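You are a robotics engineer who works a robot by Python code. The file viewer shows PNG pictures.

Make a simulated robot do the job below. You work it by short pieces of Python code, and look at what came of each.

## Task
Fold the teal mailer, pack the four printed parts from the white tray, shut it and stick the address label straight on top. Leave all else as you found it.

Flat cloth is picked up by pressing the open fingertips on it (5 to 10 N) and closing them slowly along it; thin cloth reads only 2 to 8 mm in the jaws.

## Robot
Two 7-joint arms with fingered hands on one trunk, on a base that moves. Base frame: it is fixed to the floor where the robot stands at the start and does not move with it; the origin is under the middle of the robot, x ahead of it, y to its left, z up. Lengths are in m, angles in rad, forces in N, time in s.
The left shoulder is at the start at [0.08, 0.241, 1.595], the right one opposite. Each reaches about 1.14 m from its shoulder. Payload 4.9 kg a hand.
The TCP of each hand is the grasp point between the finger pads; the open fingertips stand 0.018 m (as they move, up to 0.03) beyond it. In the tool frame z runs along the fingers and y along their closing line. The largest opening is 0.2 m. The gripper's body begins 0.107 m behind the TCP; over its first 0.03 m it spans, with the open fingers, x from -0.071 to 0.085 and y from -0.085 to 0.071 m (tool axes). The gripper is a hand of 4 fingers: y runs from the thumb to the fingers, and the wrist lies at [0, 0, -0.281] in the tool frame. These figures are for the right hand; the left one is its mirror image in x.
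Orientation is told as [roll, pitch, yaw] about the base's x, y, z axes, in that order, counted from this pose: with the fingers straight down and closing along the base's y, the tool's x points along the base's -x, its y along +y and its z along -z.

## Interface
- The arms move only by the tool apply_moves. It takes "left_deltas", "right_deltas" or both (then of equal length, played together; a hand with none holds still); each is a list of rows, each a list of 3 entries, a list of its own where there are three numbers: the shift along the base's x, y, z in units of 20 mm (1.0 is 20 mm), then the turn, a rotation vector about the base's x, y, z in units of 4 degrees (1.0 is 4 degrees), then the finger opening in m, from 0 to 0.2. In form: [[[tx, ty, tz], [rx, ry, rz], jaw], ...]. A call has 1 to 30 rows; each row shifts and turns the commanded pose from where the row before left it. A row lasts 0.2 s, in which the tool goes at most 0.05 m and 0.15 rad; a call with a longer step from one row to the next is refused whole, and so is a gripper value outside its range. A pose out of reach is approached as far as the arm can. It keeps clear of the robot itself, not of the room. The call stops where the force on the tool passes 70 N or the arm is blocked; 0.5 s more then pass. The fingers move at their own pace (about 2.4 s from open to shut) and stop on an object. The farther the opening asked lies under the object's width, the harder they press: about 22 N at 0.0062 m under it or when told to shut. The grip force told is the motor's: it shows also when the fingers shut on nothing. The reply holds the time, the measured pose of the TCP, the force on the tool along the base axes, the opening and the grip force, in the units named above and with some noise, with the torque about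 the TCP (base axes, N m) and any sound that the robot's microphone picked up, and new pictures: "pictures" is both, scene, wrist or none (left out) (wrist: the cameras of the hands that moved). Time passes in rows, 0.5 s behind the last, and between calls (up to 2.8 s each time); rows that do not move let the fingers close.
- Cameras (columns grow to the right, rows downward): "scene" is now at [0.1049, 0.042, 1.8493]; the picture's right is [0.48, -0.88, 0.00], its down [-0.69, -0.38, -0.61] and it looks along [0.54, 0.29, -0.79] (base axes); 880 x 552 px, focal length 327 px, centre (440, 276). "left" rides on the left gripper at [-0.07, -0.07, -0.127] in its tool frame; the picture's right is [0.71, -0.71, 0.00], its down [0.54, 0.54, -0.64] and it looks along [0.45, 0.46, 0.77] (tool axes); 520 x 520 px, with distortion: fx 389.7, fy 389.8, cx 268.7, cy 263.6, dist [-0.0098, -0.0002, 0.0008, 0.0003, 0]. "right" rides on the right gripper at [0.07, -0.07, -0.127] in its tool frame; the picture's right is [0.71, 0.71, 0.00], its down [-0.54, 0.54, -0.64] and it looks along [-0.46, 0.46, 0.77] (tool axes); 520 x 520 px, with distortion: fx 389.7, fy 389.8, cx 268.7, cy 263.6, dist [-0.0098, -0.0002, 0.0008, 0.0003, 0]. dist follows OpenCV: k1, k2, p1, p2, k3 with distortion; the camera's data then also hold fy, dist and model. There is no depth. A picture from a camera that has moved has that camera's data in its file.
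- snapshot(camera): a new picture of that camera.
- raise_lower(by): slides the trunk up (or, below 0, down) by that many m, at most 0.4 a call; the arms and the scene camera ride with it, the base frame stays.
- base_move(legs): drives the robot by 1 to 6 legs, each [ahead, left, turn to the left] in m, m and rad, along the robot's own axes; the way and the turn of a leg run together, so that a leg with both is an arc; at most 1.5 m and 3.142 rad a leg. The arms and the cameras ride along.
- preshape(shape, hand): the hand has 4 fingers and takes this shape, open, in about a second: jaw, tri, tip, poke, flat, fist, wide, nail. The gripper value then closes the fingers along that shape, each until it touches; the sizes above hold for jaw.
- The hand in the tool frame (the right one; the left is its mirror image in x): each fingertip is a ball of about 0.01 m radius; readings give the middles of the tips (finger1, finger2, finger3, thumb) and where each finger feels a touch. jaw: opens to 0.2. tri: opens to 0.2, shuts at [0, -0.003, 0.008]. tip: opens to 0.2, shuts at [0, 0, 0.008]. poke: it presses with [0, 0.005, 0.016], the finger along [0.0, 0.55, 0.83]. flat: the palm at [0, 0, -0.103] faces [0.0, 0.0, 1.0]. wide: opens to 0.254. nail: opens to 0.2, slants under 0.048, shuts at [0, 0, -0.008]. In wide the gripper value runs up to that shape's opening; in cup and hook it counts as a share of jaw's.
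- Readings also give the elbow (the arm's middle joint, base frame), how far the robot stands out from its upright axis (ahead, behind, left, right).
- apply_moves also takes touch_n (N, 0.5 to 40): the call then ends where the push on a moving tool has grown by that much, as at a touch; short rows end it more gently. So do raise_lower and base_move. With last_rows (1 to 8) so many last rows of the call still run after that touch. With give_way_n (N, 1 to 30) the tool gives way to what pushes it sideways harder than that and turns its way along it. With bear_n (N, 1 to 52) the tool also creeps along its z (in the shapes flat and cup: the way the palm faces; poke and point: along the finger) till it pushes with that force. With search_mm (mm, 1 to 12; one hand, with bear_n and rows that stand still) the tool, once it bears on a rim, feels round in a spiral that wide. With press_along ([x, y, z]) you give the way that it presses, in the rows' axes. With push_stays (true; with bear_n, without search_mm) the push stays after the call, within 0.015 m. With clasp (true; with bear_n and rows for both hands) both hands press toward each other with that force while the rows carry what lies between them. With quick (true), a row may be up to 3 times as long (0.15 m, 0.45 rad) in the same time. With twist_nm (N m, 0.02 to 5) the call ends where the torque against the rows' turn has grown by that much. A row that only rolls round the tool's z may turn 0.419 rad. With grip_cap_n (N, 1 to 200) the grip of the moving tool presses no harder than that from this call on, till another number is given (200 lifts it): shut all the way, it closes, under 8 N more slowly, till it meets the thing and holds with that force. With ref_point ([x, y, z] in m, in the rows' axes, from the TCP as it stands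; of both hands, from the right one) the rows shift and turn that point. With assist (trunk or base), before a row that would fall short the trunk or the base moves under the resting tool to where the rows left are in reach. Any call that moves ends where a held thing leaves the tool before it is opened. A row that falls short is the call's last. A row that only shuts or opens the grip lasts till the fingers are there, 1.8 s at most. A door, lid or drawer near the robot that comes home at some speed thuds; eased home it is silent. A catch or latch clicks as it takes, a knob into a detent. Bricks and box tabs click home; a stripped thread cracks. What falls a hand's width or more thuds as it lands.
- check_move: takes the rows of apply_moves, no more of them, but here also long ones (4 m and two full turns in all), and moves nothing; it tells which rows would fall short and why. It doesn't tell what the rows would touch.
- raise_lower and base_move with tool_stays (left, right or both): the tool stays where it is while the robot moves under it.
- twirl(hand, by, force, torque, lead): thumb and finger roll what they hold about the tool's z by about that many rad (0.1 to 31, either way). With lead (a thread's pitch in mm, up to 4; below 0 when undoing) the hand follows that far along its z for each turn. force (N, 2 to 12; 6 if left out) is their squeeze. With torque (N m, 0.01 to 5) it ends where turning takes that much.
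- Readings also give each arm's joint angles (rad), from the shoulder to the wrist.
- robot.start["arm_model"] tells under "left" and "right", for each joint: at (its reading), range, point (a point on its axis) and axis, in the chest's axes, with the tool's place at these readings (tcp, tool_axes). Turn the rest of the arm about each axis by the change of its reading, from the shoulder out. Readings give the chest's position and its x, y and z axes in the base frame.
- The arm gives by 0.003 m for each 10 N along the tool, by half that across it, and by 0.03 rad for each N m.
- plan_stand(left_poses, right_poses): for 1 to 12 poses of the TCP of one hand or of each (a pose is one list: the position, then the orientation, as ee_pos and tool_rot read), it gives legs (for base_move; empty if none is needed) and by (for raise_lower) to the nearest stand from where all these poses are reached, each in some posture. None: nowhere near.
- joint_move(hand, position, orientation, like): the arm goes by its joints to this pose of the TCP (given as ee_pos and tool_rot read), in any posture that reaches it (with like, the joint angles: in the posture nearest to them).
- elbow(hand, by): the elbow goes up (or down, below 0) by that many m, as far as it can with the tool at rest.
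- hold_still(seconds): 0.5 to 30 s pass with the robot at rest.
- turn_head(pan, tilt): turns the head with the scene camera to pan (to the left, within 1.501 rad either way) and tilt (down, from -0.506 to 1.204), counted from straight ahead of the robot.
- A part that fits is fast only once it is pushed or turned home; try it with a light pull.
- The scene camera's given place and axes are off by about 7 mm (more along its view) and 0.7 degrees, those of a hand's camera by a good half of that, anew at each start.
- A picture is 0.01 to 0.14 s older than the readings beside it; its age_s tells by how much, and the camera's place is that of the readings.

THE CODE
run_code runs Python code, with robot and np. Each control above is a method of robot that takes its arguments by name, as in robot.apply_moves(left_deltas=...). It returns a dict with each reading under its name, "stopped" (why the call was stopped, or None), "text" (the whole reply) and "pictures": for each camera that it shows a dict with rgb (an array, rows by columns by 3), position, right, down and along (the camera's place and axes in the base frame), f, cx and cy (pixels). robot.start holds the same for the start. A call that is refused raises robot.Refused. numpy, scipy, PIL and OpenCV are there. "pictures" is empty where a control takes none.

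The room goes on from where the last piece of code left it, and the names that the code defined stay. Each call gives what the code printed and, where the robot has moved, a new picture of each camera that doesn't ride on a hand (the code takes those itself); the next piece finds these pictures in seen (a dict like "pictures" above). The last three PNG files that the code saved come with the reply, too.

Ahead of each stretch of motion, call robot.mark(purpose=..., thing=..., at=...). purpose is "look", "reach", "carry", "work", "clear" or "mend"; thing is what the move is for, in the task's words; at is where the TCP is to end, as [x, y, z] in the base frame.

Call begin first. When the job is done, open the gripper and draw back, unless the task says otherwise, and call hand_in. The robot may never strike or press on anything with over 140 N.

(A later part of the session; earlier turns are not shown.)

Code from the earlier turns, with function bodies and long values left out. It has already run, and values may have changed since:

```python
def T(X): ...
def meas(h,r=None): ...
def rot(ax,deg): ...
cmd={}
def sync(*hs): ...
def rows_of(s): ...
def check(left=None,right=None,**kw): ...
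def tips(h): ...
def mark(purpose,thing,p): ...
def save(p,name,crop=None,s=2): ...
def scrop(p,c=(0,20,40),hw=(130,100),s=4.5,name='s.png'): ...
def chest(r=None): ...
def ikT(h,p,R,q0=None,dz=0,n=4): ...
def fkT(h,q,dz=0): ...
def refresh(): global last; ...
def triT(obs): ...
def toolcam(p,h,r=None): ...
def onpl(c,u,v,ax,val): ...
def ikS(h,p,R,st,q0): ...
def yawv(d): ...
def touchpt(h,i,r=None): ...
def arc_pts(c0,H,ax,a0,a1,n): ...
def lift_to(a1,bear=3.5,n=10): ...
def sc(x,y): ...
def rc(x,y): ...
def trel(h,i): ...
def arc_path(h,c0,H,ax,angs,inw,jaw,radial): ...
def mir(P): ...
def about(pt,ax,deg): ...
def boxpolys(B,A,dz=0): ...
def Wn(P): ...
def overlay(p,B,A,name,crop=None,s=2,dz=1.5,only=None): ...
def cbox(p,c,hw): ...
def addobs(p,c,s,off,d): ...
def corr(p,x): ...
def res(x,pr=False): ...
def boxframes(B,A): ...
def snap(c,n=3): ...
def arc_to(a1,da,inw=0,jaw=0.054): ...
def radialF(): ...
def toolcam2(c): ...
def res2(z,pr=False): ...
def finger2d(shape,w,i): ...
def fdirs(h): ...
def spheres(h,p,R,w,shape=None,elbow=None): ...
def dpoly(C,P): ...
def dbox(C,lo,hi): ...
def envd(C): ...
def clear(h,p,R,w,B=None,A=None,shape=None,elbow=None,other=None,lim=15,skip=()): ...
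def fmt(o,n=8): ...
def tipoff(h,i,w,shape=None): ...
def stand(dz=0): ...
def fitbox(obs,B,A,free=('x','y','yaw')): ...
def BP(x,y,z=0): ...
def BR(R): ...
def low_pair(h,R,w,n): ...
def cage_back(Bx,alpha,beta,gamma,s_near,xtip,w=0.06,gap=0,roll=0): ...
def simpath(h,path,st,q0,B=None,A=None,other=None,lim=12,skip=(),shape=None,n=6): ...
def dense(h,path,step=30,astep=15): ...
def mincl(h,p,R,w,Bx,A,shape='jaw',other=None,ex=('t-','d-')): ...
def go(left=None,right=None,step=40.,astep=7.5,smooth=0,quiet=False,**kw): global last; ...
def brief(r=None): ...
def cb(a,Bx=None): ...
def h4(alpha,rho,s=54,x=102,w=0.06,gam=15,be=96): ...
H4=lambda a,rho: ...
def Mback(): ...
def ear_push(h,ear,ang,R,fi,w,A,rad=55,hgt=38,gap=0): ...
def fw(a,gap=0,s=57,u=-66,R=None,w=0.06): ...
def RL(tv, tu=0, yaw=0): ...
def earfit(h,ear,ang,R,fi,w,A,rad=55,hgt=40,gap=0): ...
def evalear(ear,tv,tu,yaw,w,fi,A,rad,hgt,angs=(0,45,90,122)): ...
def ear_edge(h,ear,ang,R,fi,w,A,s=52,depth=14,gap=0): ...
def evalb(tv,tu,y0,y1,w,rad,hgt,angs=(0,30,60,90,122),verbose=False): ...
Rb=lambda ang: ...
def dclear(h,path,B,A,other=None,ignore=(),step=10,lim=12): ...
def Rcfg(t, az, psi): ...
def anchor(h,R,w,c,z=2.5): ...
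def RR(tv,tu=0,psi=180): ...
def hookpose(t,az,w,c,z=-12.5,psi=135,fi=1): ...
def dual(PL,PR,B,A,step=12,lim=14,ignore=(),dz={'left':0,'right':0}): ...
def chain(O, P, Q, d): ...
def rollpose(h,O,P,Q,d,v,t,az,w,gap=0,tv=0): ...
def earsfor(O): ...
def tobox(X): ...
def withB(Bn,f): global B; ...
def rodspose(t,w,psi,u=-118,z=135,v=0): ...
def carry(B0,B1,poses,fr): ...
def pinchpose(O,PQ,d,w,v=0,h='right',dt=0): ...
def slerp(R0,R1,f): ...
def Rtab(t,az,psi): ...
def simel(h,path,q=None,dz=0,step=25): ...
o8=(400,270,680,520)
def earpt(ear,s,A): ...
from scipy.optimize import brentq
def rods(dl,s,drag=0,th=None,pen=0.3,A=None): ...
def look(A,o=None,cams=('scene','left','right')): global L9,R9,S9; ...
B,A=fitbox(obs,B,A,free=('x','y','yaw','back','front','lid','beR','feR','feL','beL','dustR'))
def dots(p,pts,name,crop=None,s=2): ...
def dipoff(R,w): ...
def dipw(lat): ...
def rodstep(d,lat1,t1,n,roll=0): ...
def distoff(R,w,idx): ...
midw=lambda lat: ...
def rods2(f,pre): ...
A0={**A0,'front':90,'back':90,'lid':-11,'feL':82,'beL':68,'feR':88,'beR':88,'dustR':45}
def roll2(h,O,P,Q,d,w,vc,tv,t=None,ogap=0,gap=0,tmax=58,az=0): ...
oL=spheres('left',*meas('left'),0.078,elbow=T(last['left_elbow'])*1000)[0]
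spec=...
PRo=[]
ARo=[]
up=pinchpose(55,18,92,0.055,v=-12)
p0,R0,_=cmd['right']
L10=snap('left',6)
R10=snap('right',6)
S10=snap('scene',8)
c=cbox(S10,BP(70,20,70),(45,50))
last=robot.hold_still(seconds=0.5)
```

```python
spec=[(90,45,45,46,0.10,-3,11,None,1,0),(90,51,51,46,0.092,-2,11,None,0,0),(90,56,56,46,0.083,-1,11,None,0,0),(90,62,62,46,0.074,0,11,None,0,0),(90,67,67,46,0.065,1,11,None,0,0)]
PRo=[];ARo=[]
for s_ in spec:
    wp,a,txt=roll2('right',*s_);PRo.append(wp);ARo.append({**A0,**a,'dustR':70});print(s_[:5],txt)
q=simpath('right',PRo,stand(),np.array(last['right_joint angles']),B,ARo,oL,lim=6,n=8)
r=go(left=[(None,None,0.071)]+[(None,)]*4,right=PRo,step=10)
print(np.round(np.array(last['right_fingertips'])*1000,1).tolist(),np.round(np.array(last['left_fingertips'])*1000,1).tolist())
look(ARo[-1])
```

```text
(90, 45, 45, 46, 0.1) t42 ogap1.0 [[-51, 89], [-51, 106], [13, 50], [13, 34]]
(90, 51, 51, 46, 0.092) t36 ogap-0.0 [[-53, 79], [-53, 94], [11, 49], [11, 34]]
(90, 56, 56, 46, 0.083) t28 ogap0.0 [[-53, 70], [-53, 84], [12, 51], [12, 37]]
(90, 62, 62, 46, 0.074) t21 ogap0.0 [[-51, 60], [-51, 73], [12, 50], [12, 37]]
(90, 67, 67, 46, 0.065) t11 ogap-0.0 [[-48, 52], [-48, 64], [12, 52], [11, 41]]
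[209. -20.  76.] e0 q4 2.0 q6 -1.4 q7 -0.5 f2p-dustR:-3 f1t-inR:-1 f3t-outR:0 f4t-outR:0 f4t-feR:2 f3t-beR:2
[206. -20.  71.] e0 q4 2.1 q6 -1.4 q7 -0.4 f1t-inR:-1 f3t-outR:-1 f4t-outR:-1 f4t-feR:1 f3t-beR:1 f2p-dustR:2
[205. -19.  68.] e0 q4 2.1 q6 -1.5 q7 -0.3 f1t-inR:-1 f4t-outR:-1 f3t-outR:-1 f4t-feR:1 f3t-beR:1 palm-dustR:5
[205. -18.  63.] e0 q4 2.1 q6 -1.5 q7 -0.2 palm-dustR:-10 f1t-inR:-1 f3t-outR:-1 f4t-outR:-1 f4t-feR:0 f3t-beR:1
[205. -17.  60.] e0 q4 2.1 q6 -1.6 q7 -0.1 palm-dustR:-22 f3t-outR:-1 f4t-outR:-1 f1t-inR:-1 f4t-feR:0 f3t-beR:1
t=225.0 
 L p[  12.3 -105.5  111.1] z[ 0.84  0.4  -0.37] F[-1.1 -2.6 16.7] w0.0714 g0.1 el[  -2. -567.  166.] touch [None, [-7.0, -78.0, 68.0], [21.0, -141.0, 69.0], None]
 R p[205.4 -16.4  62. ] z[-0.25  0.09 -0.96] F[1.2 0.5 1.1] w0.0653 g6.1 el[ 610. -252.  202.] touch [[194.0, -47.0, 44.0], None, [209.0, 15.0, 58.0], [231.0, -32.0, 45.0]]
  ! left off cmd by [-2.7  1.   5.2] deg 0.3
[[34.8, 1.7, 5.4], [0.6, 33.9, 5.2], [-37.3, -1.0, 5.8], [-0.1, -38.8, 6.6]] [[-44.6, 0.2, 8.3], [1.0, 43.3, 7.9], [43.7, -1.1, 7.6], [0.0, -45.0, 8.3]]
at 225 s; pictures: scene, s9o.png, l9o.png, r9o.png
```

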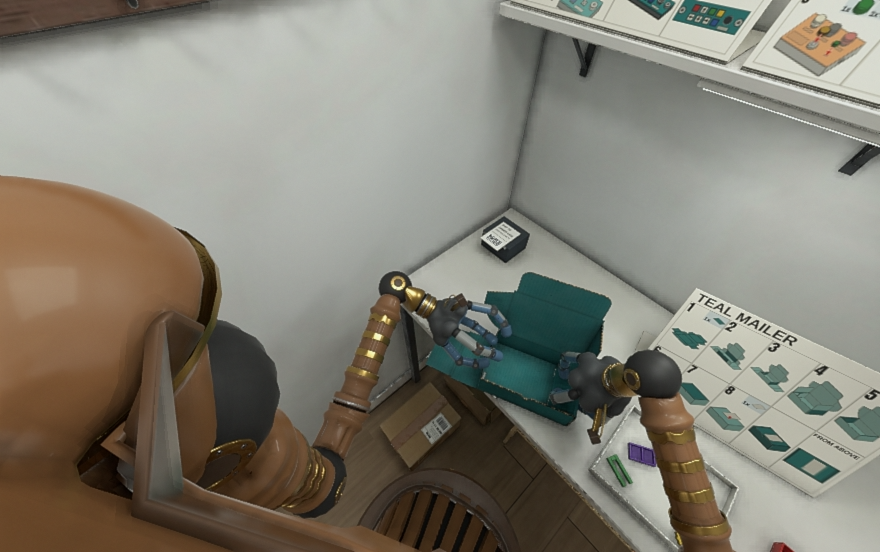

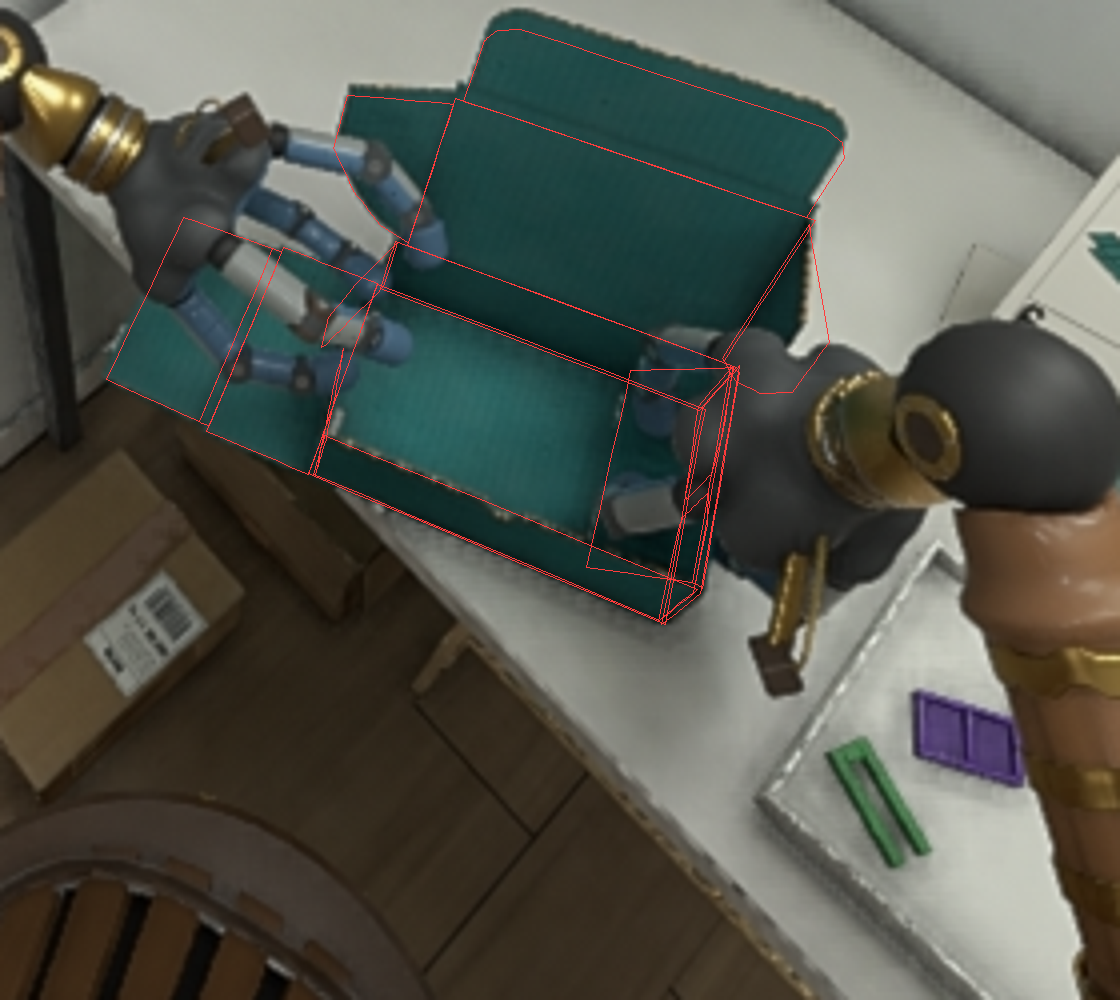

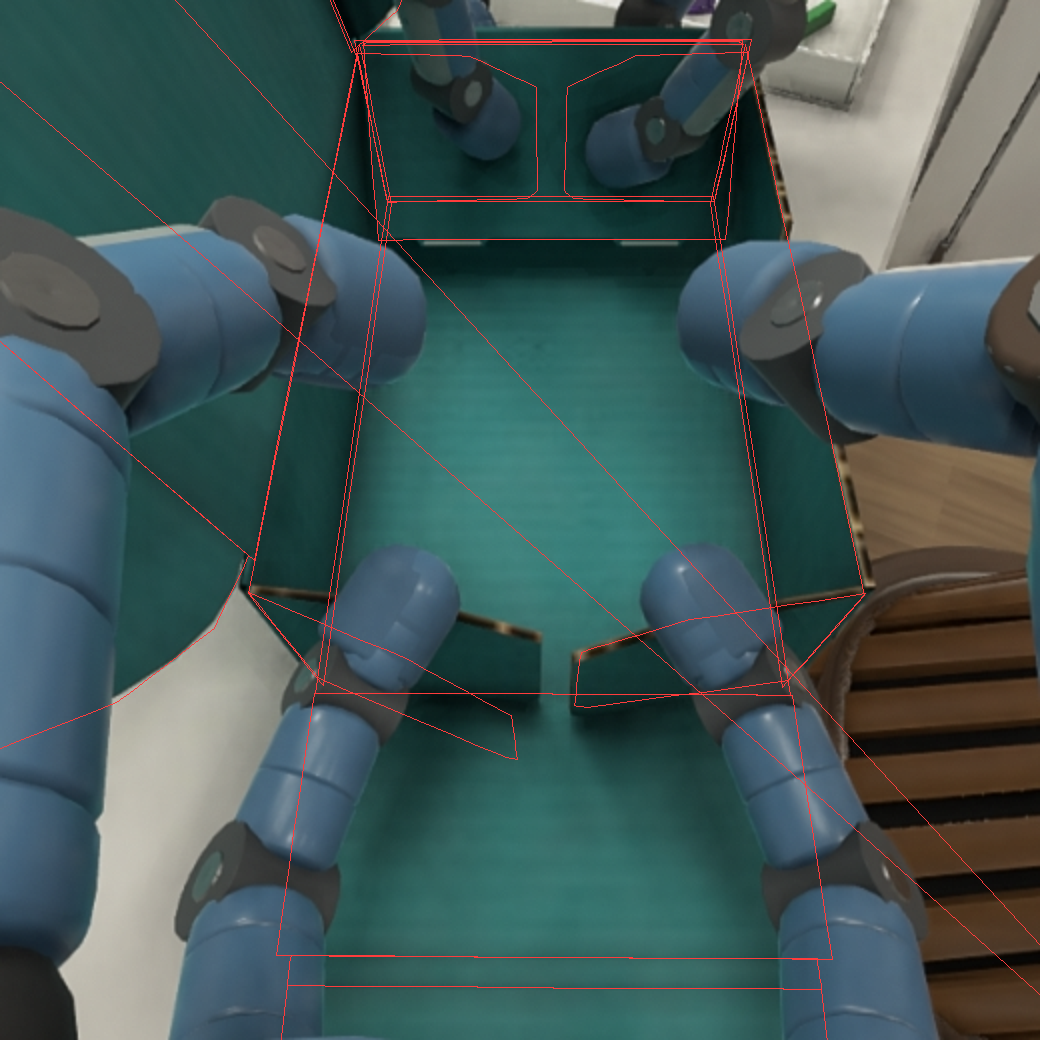

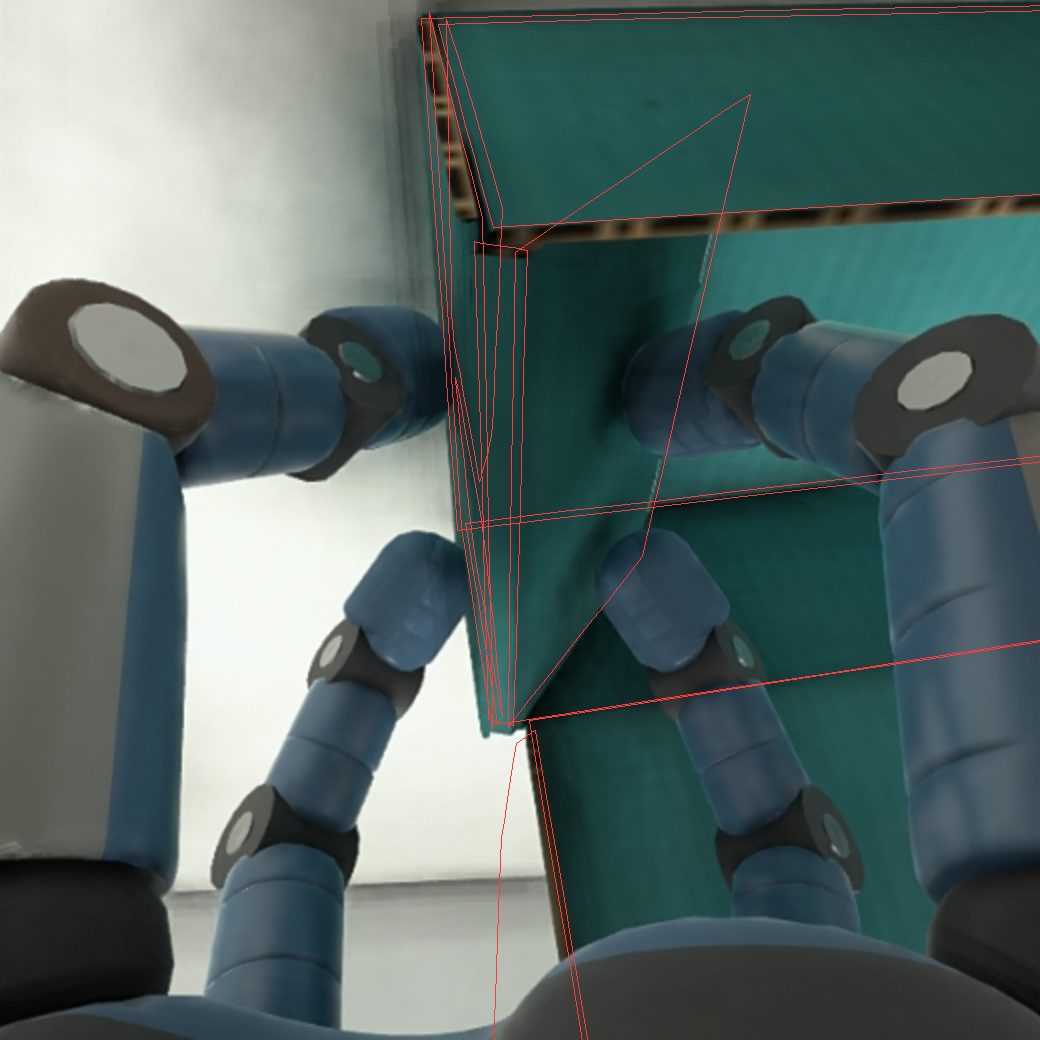

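```python
spec=[(90,73,73,46,0.055,1,11,7,0,1),(90,78,78,45,0.045,1,11,4,0,1),(90,84,84,43,0.034,1,11,2,0,1),(90,90,90,42,0.023,1,11,0,0,0)]
PRo=[];ARo=[]
for s_ in spec:
    wp,a,txt=roll2('right',*s_);PRo.append(wp);ARo.append({**A0,**a,'dustR':70,'beL':85});print(s_[:5],txt,tobox(wp[0]).round(1))
print(tobox(cmd['right'][0]).round(1))
mark('work','right inner wall, pressed out against the ears',PRo[-1][0])
r=go(right=PRo+[(None,None,0.0),(None,),(None,)],step=6,grip_cap_n=14)
print(np.round(np.array(last['right_fingertips'])*1000,1).tolist(),[tobox(t).round(1) for t in tips('right')])
print([l for l in last['text'].split('\n') if 'sound' in l or 'click' in l or 'heard' in l])
look(ARo[-1])
```

```text
(90, 73, 73, 46, 0.055) t7 ogap-1.7 [[-43, 44], [-43, 54], [10, 48], [10, 38]] [100.   -0.6  53.8]
(90, 78, 78, 45, 0.045) t4 ogap-2.3 [[-37, 38], [-37, 47], [9, 44], [9, 35]] [102.4  -0.6  49.3]
(90, 84, 84, 43, 0.034) t2 ogap-1.5 [[-28, 34], [-28, 42], [10, 40], [10, 33]] [106.7  -0.6  45.2]
(90, 90, 90, 42, 0.023) t0 ogap0.3 [[-19, 31], [-19, 37], [12, 37], [12, 31]] [112.1  -0.5  41.8]
[99.1 -0.6 60.2]
t=227.9 
 L p[  11.  -107.2  112.7] z[ 0.84  0.4  -0.37] F[-0.7 -2.4 19.8] w0.0717 g0.1 el[  -0. -566.  170.] touch [None, [-8.0, -78.0, 70.0], [19.0, -143.0, 70.0], None]
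 R p[215.9 -12.6  42.2] z[-0.08  0.17 -0.98] F[-2.9  0.   5.7] w0.0406 g14.1 el[ 558. -290.  182.] touch [[216.0, -23.0, 38.0], [208.0, -4.0, 41.0], [216.0, 1.0, 43.0], [227.0, -22.0, 37.0]]
[[16.8, 1.6, 2.5], [0.9, 15.7, 0.0], [-18.5, -0.4, 1.8], [0.1, -20.6, 3.4]] [array([ 98.4, -11.1,  37.7]), array([99.7,  9.3, 44.2]), array([124.8,  11.8,  42.9]), array([125.9, -14.8,  36.1])]
[]
at 228 s; pictures: scene, s9o.png, l9o.png, r9o.png
```

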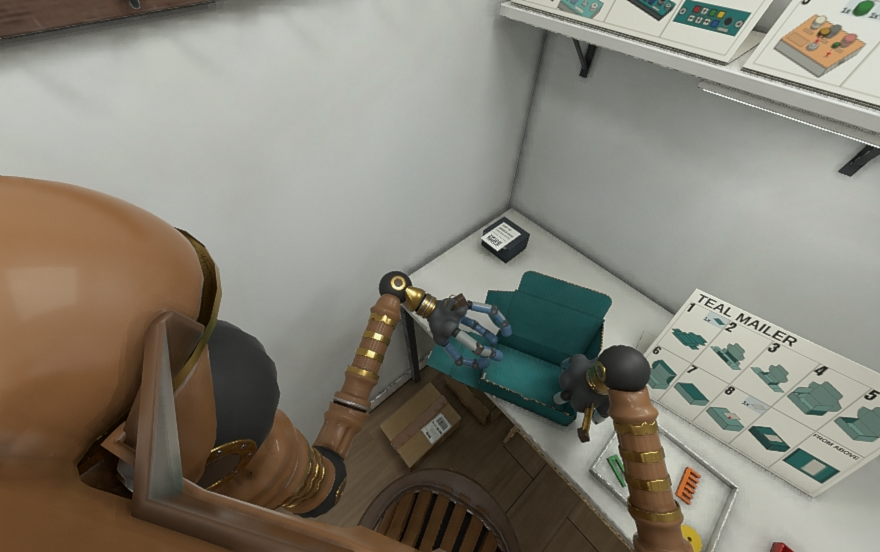

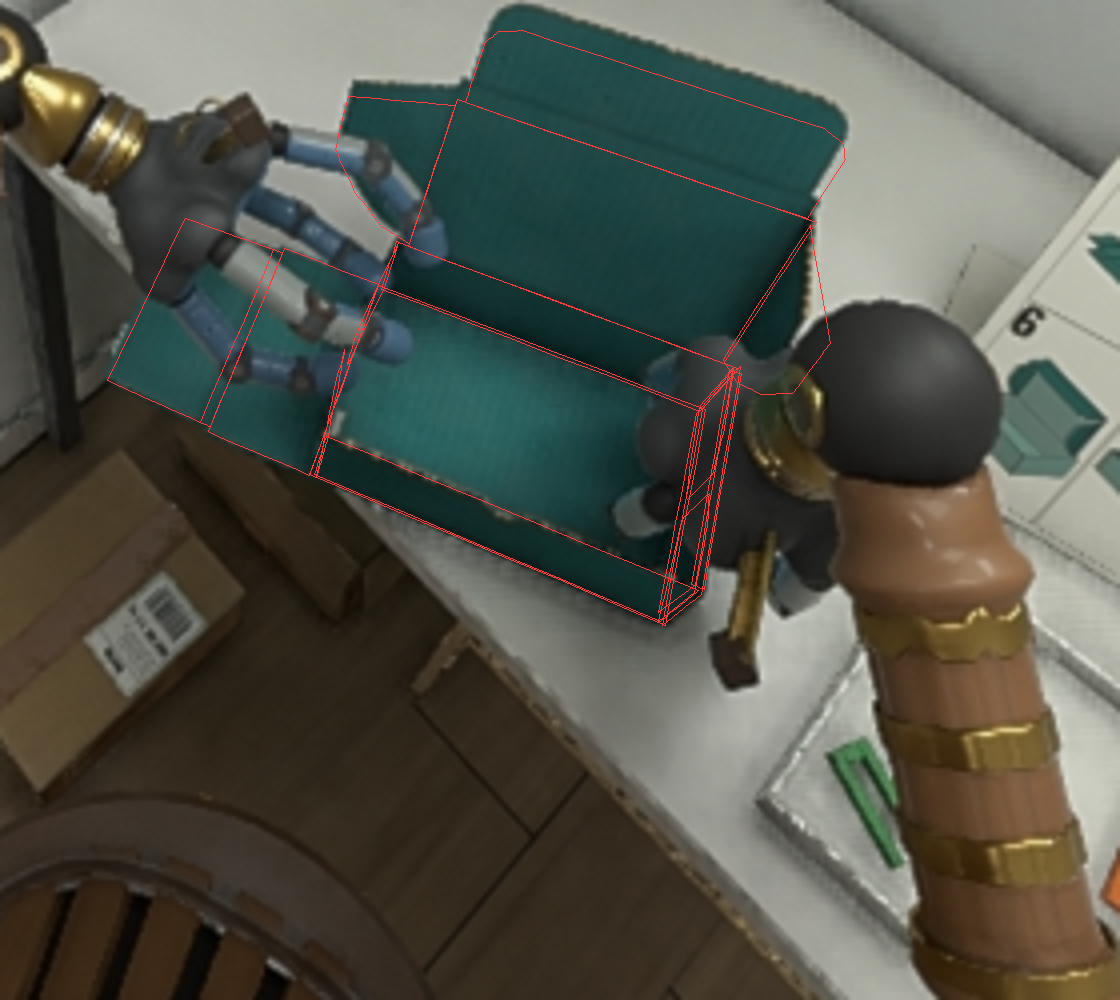

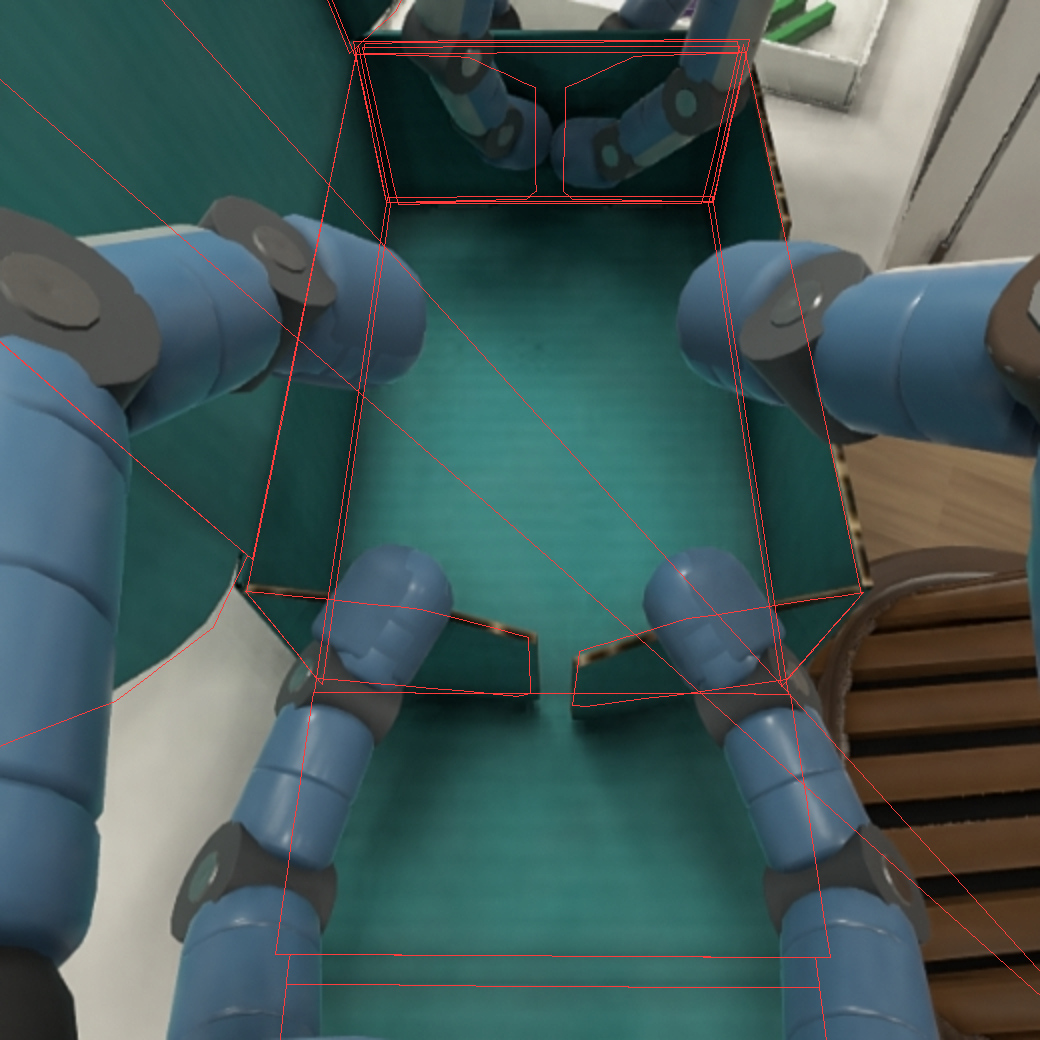

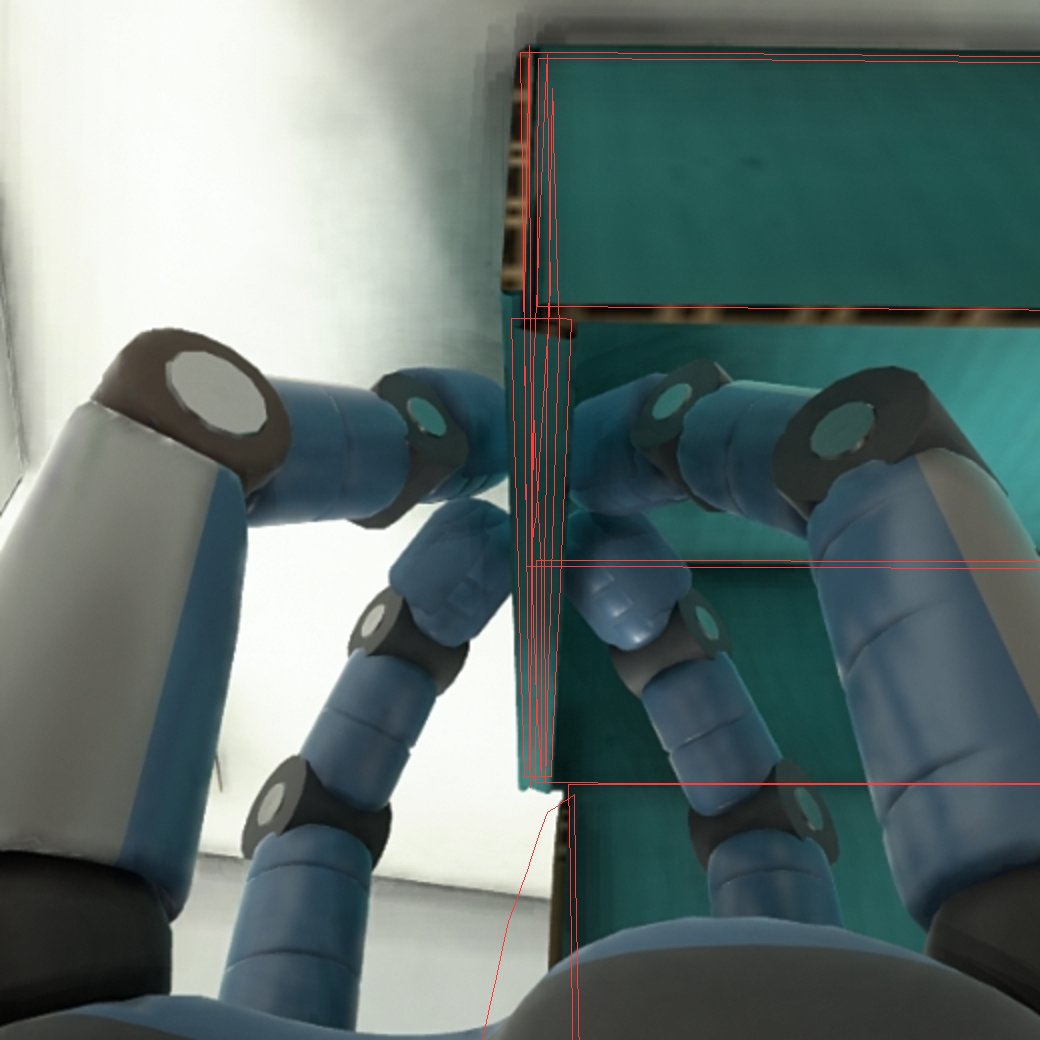

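```python
L10=snap('left',6);save(L10,'l10a.png',(160,0,410,125),5)
p0,R0,_=cmd['right']
mark('work','right wall tabs, pressed into their slots',p0+[0,0,-10])
r=go(right=[(p0,R0,0.0),(p0+[0,0,-10],R0,0.0,2.5),(None,),(None,)],grip_cap_n=200)
print([tobox(t).round(1) for t in tips('right')])
print({k:v for k,v in last.items() if 'sound' in k or 'hear' in k}, last['text'][-300:])
L10=snap('left',6);save(L10,'l10.png',(160,0,410,125),5)
R10=snap('right',6);save(R10,'r10.png',(220,110,340,200),10)
```

```text
t=229.8 
 L p[  11.  -107.6  113.1] z[ 0.84  0.4  -0.37] F[-1.1 -3.  21.8] w0.0710 g0.1 el[  -1. -565.  170.] touch [None, [-9.0, -78.0, 70.0], [19.0, -144.0, 69.0], None]
 R p[215.5 -12.7  39.4] z[-0.08  0.17 -0.98] F[ 0.3  2.7 19.8] w0.0408 g22.0 el[ 550. -305.  177.] touch [[212.0, -18.0, 38.0], [208.0, -10.0, 40.0], [217.0, -3.0, 40.0], [224.0, -21.0, 36.0]]
  ! right off cmd by [-0.8 -0.9  7.6] deg 0.2
[array([100.1,  -8.9,  38. ]), array([99.1,  6.7, 41.3]), array([123.5,   7.4,  41.3]), array([122.6, -13.3,  37.4])]
{} unk travel left (down, up): [-0.484, 0.356]
robot x, y, heading: [0.2543, 0.0232, 0.633]
stands out: [0.56, 0.3, 0.416, 0.416]
chest position: [0.2568, 0.0233, 1.4657]
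chest axes: [[0.8059, 0.592, 0.0], [-0.592, 0.8059, -0.0002], [-0.0001, 0.0002, 1.0]]
head pan, tilt: [0.496, 0.906]
stops so far: 1
at 230 s; pictures: scene, l10a.png, l10.png, r10.png
```

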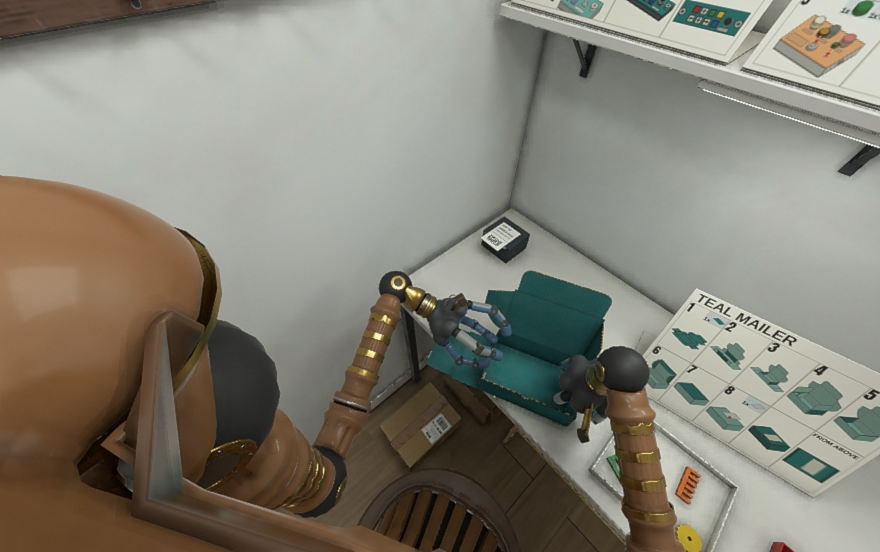

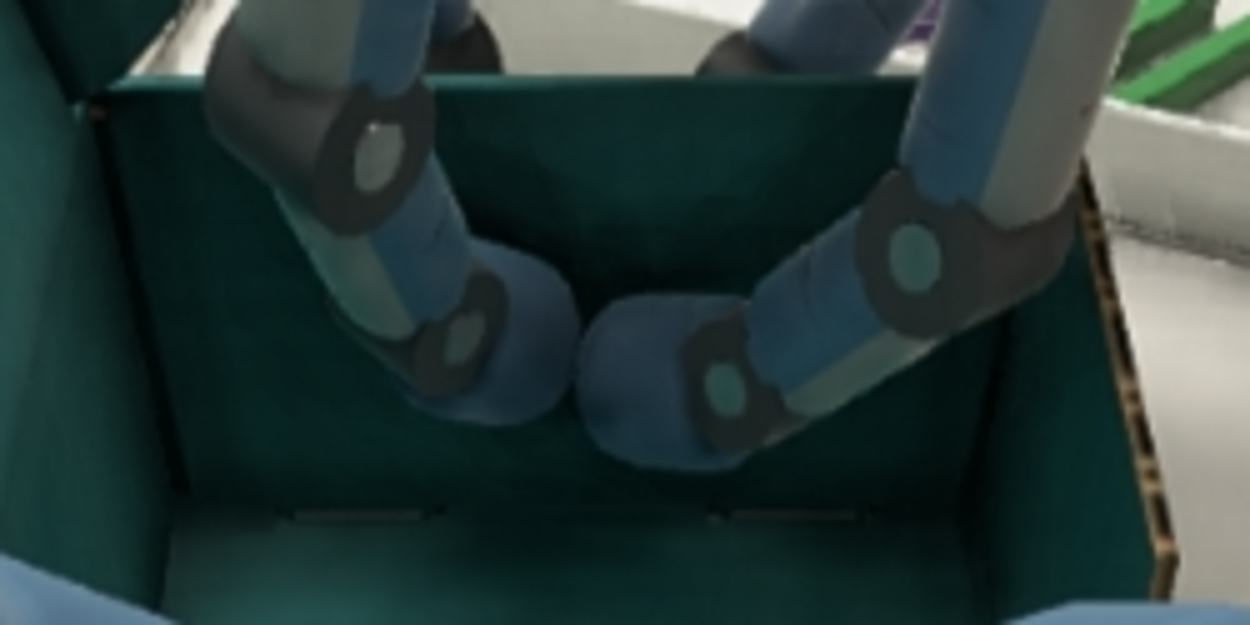

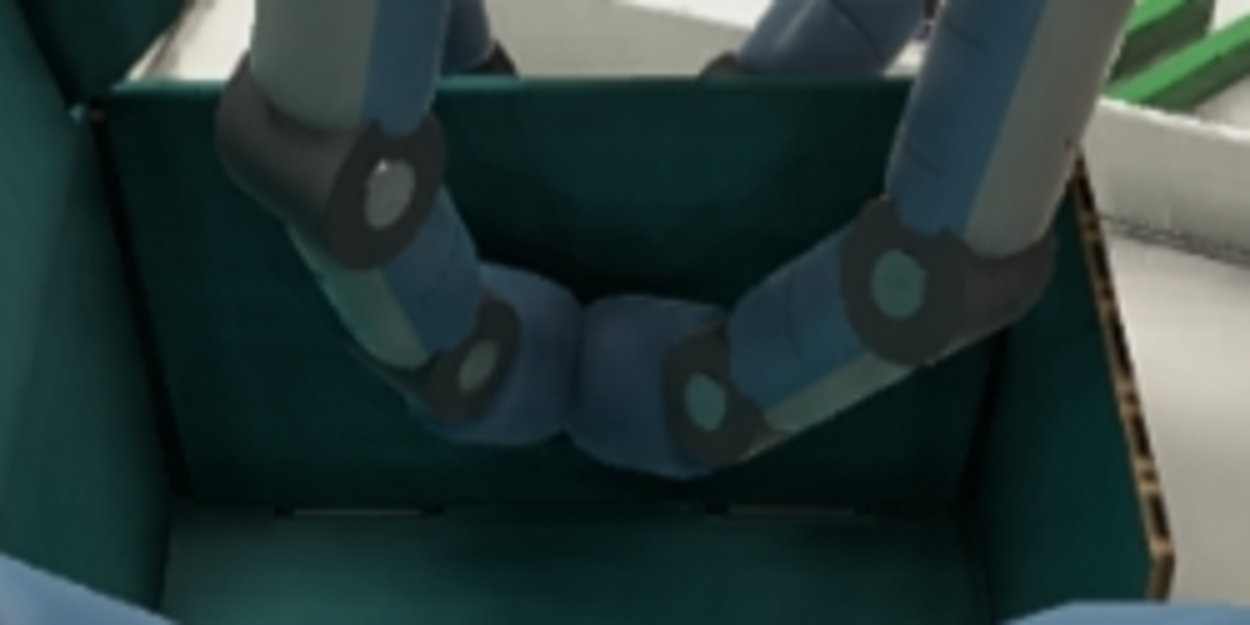

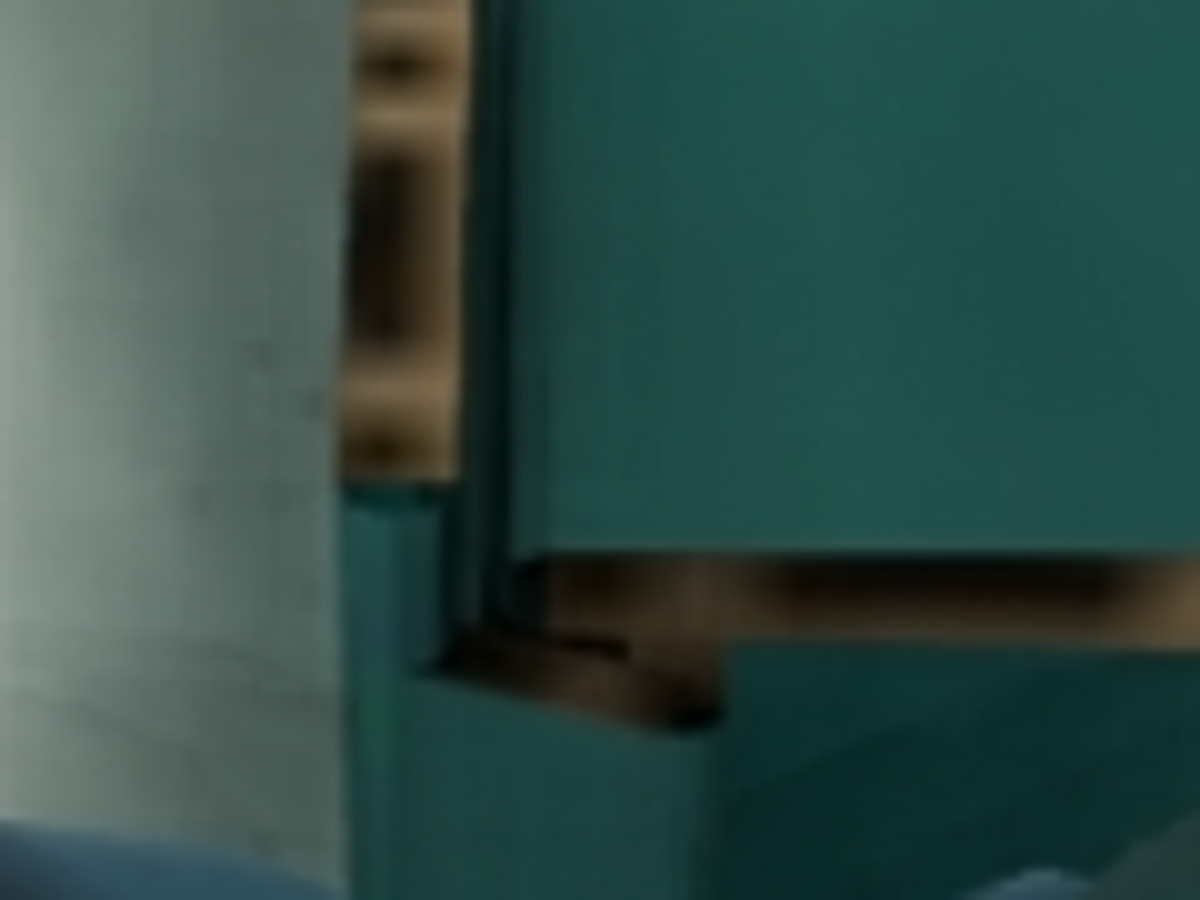

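```python
S9=snap('scene',3);L9=snap('left',2);R9=snap('right',2)
save(S9,'s9.png',o8,4);save(L9,'l9.png',None,2);save(R9,'r9.png',None,2)
print(B,A0)
```

```text
[np.float64(114.99550506835986), np.float64(-59.7545140403622), np.float64(25.606790767156994)] {'back': 90, 'lid': -11, 'dustR': 45, 'beR': 88, 'front': 90, 'feL': 82, 'beL': 68, 'feR': 88, 'outR': np.float64(55.388624142426906), 'topR': np.float64(9.399043404110648), 'inR': 8}
at 230 s; pictures: s9.png, l9.png, r9.png
```

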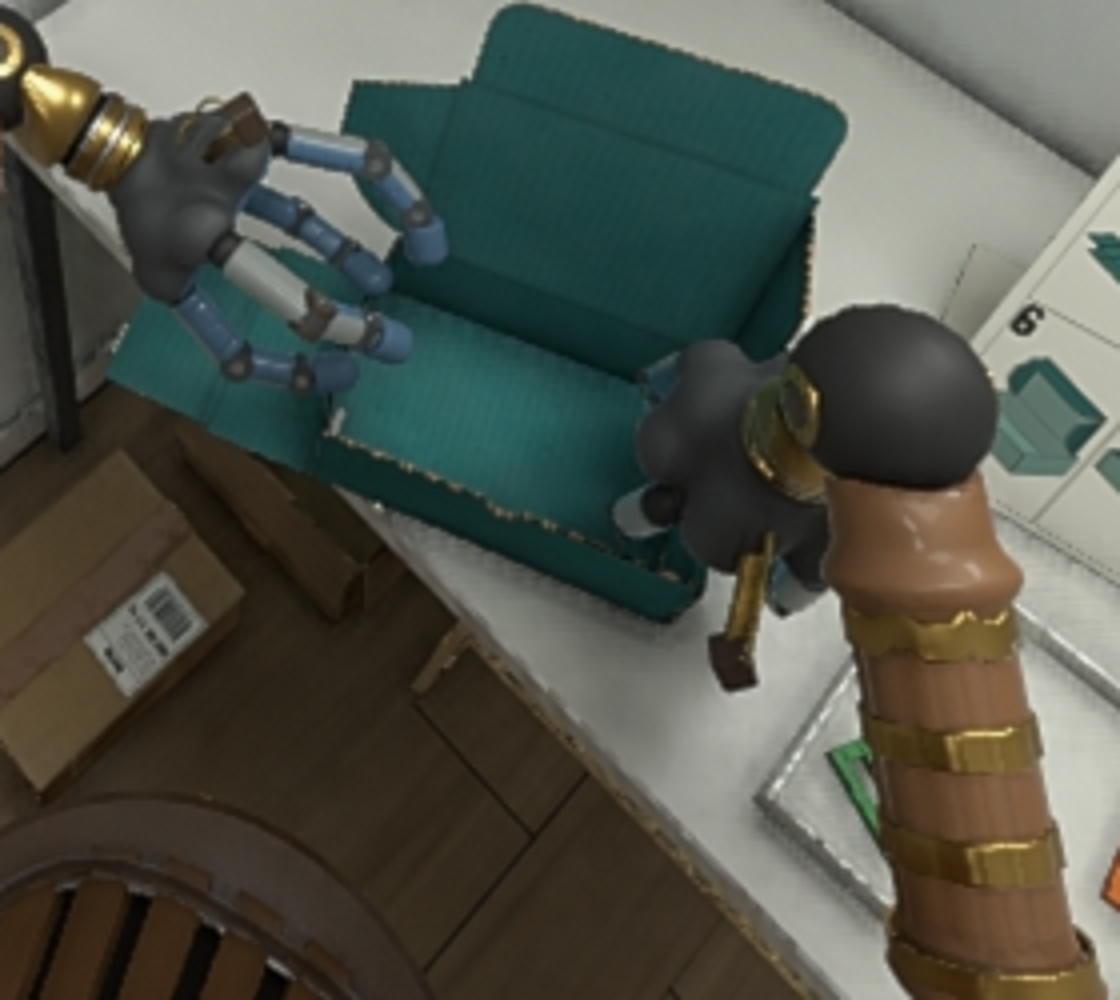

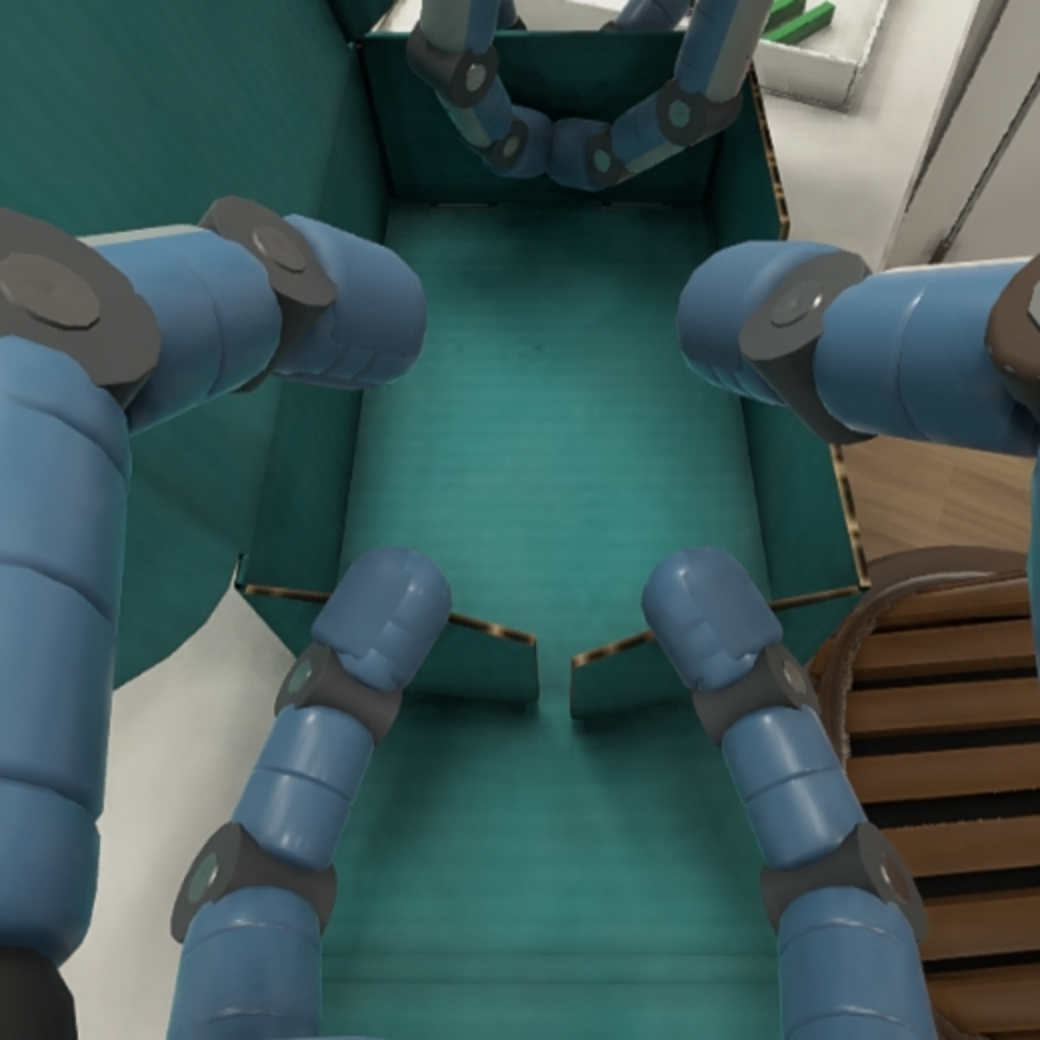

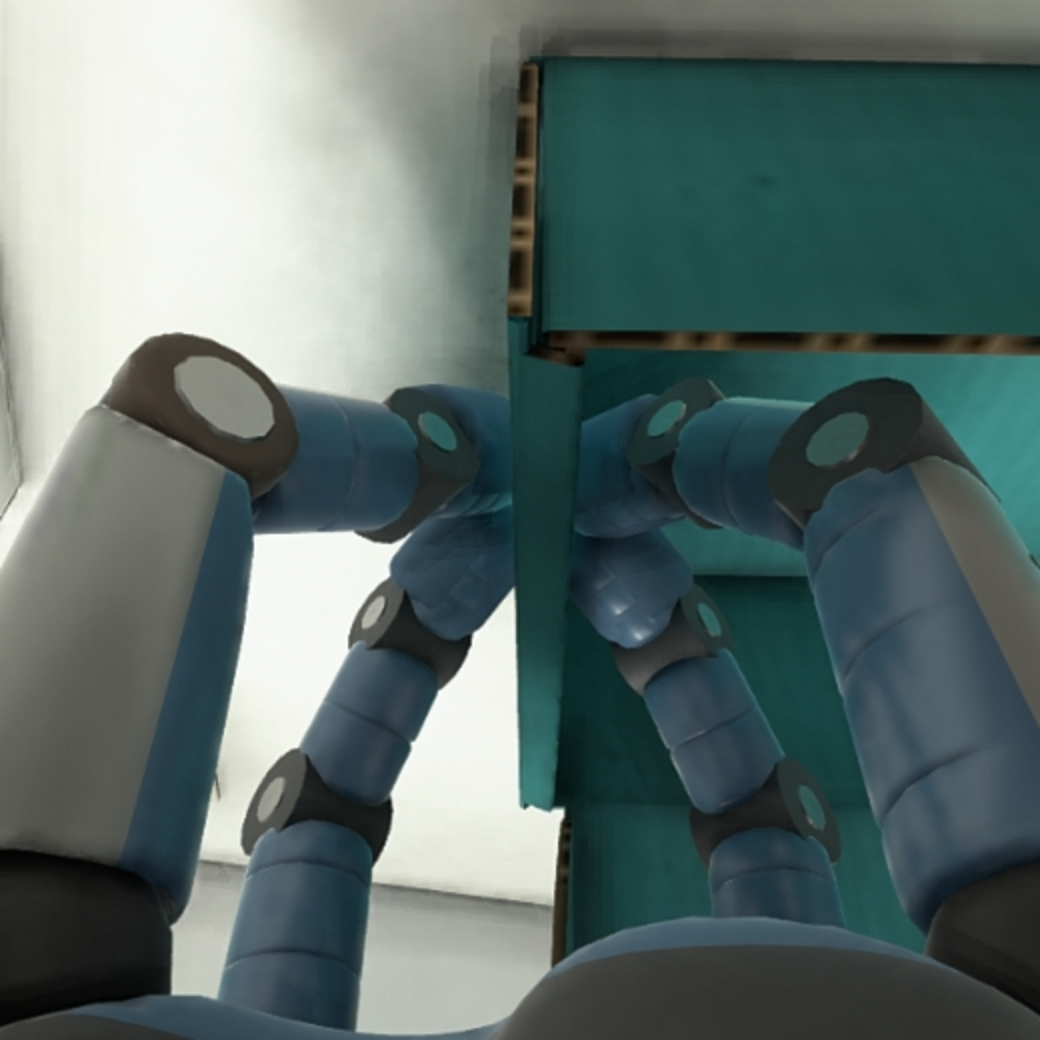

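```python
L9=snap('left',8);R9=snap('right',6)
import cv2
from PIL import Image
def zoom(p,name,c,s,gain=1.0,gam=1.0):
    im=p['rgb'][c[1]:c[3],c[0]:c[2]].astype(float)/255
    im=np.clip(im*gain,0,1)**gam
    im=cv2.resize((im*255).astype(np.uint8),None,fx=s,fy=s,interpolation=cv2.INTER_CUBIC)
    Image.fromarray(im).save(name)
zoom(L9,'z1.png',(180,70,370,130),7,2.0,0.8)
zoom(R9,'z2.png',(235,130,325,220),10,1.6,0.8)
zoom(R9,'z3.png',(235,360,325,450),10,1.3,0.8)
print(robot.start['text'][:3000] if 'text' in robot.start else '')
```

```text
time: 0.0
left_ee_pos: [0.4012, 0.4308, 1.115]
left_tool_rot: [-0.003, 0.002, 0.001]
left_ft_force: [0.6, 0.1, 0.2]
left_moment: [0.01, -0.01, 0.01]
left_gripper_width: 0.1999
left_grasp_force: 0.0
left_shape: jaw
left_fingertips: [[-0.1096, -0.0001, 0.0088], [0.0005, 0.1106, 0.008], [0.1101, -0.0003, 0.0078], [0.0003, -0.1098, 0.008]]
left_joint angles: [-1.227, -0.703, 1.367, 2.327, 0.775, -2.012, 1.888]
left_elbow: [0.0195, 0.5219, 1.2482]
right_ee_pos: [0.4877, 0.0911, 1.0204]
right_tool_rot: [-0.002, 0.002, 0.002]
right_ft_force: [0.6, -0.1, 0.6]
right_moment: [-0.01, 0.02, 0.03]
right_gripper_width: 0.1998
right_grasp_force: 0.1
right_shape: jaw
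right_fingertips: [[0.1097, -0.0005, 0.0082], [0.0001, 0.1091, 0.0081], [-0.1082, -0.0005, 0.0076], [0.0002, -0.1096, 0.0082]]
right_joint angles: [-0.365, 0.218, -0.37, 1.801, 0.086, -2.002, -0.808]
right_elbow: [0.2015, -0.1797, 1.1681]
trunk travel left (down, up): [-0.613, 0.227]
robot x, y, heading: [-0.0002, 0.0005, 0.003]
stands out: [0.609, 0.3, 0.61, 0.338]
chest position: [0.0038, 0.0032, 1.5944]
chest axes: [[1.0, 0.0, -0.0024], [0.0, 1.0, -0.0021], [0.0024, 0.0021, 1.0]]
head pan, tilt: [0.496, 0.906]
at 230 s; pictures: z1.png, z2.png, z3.png
```

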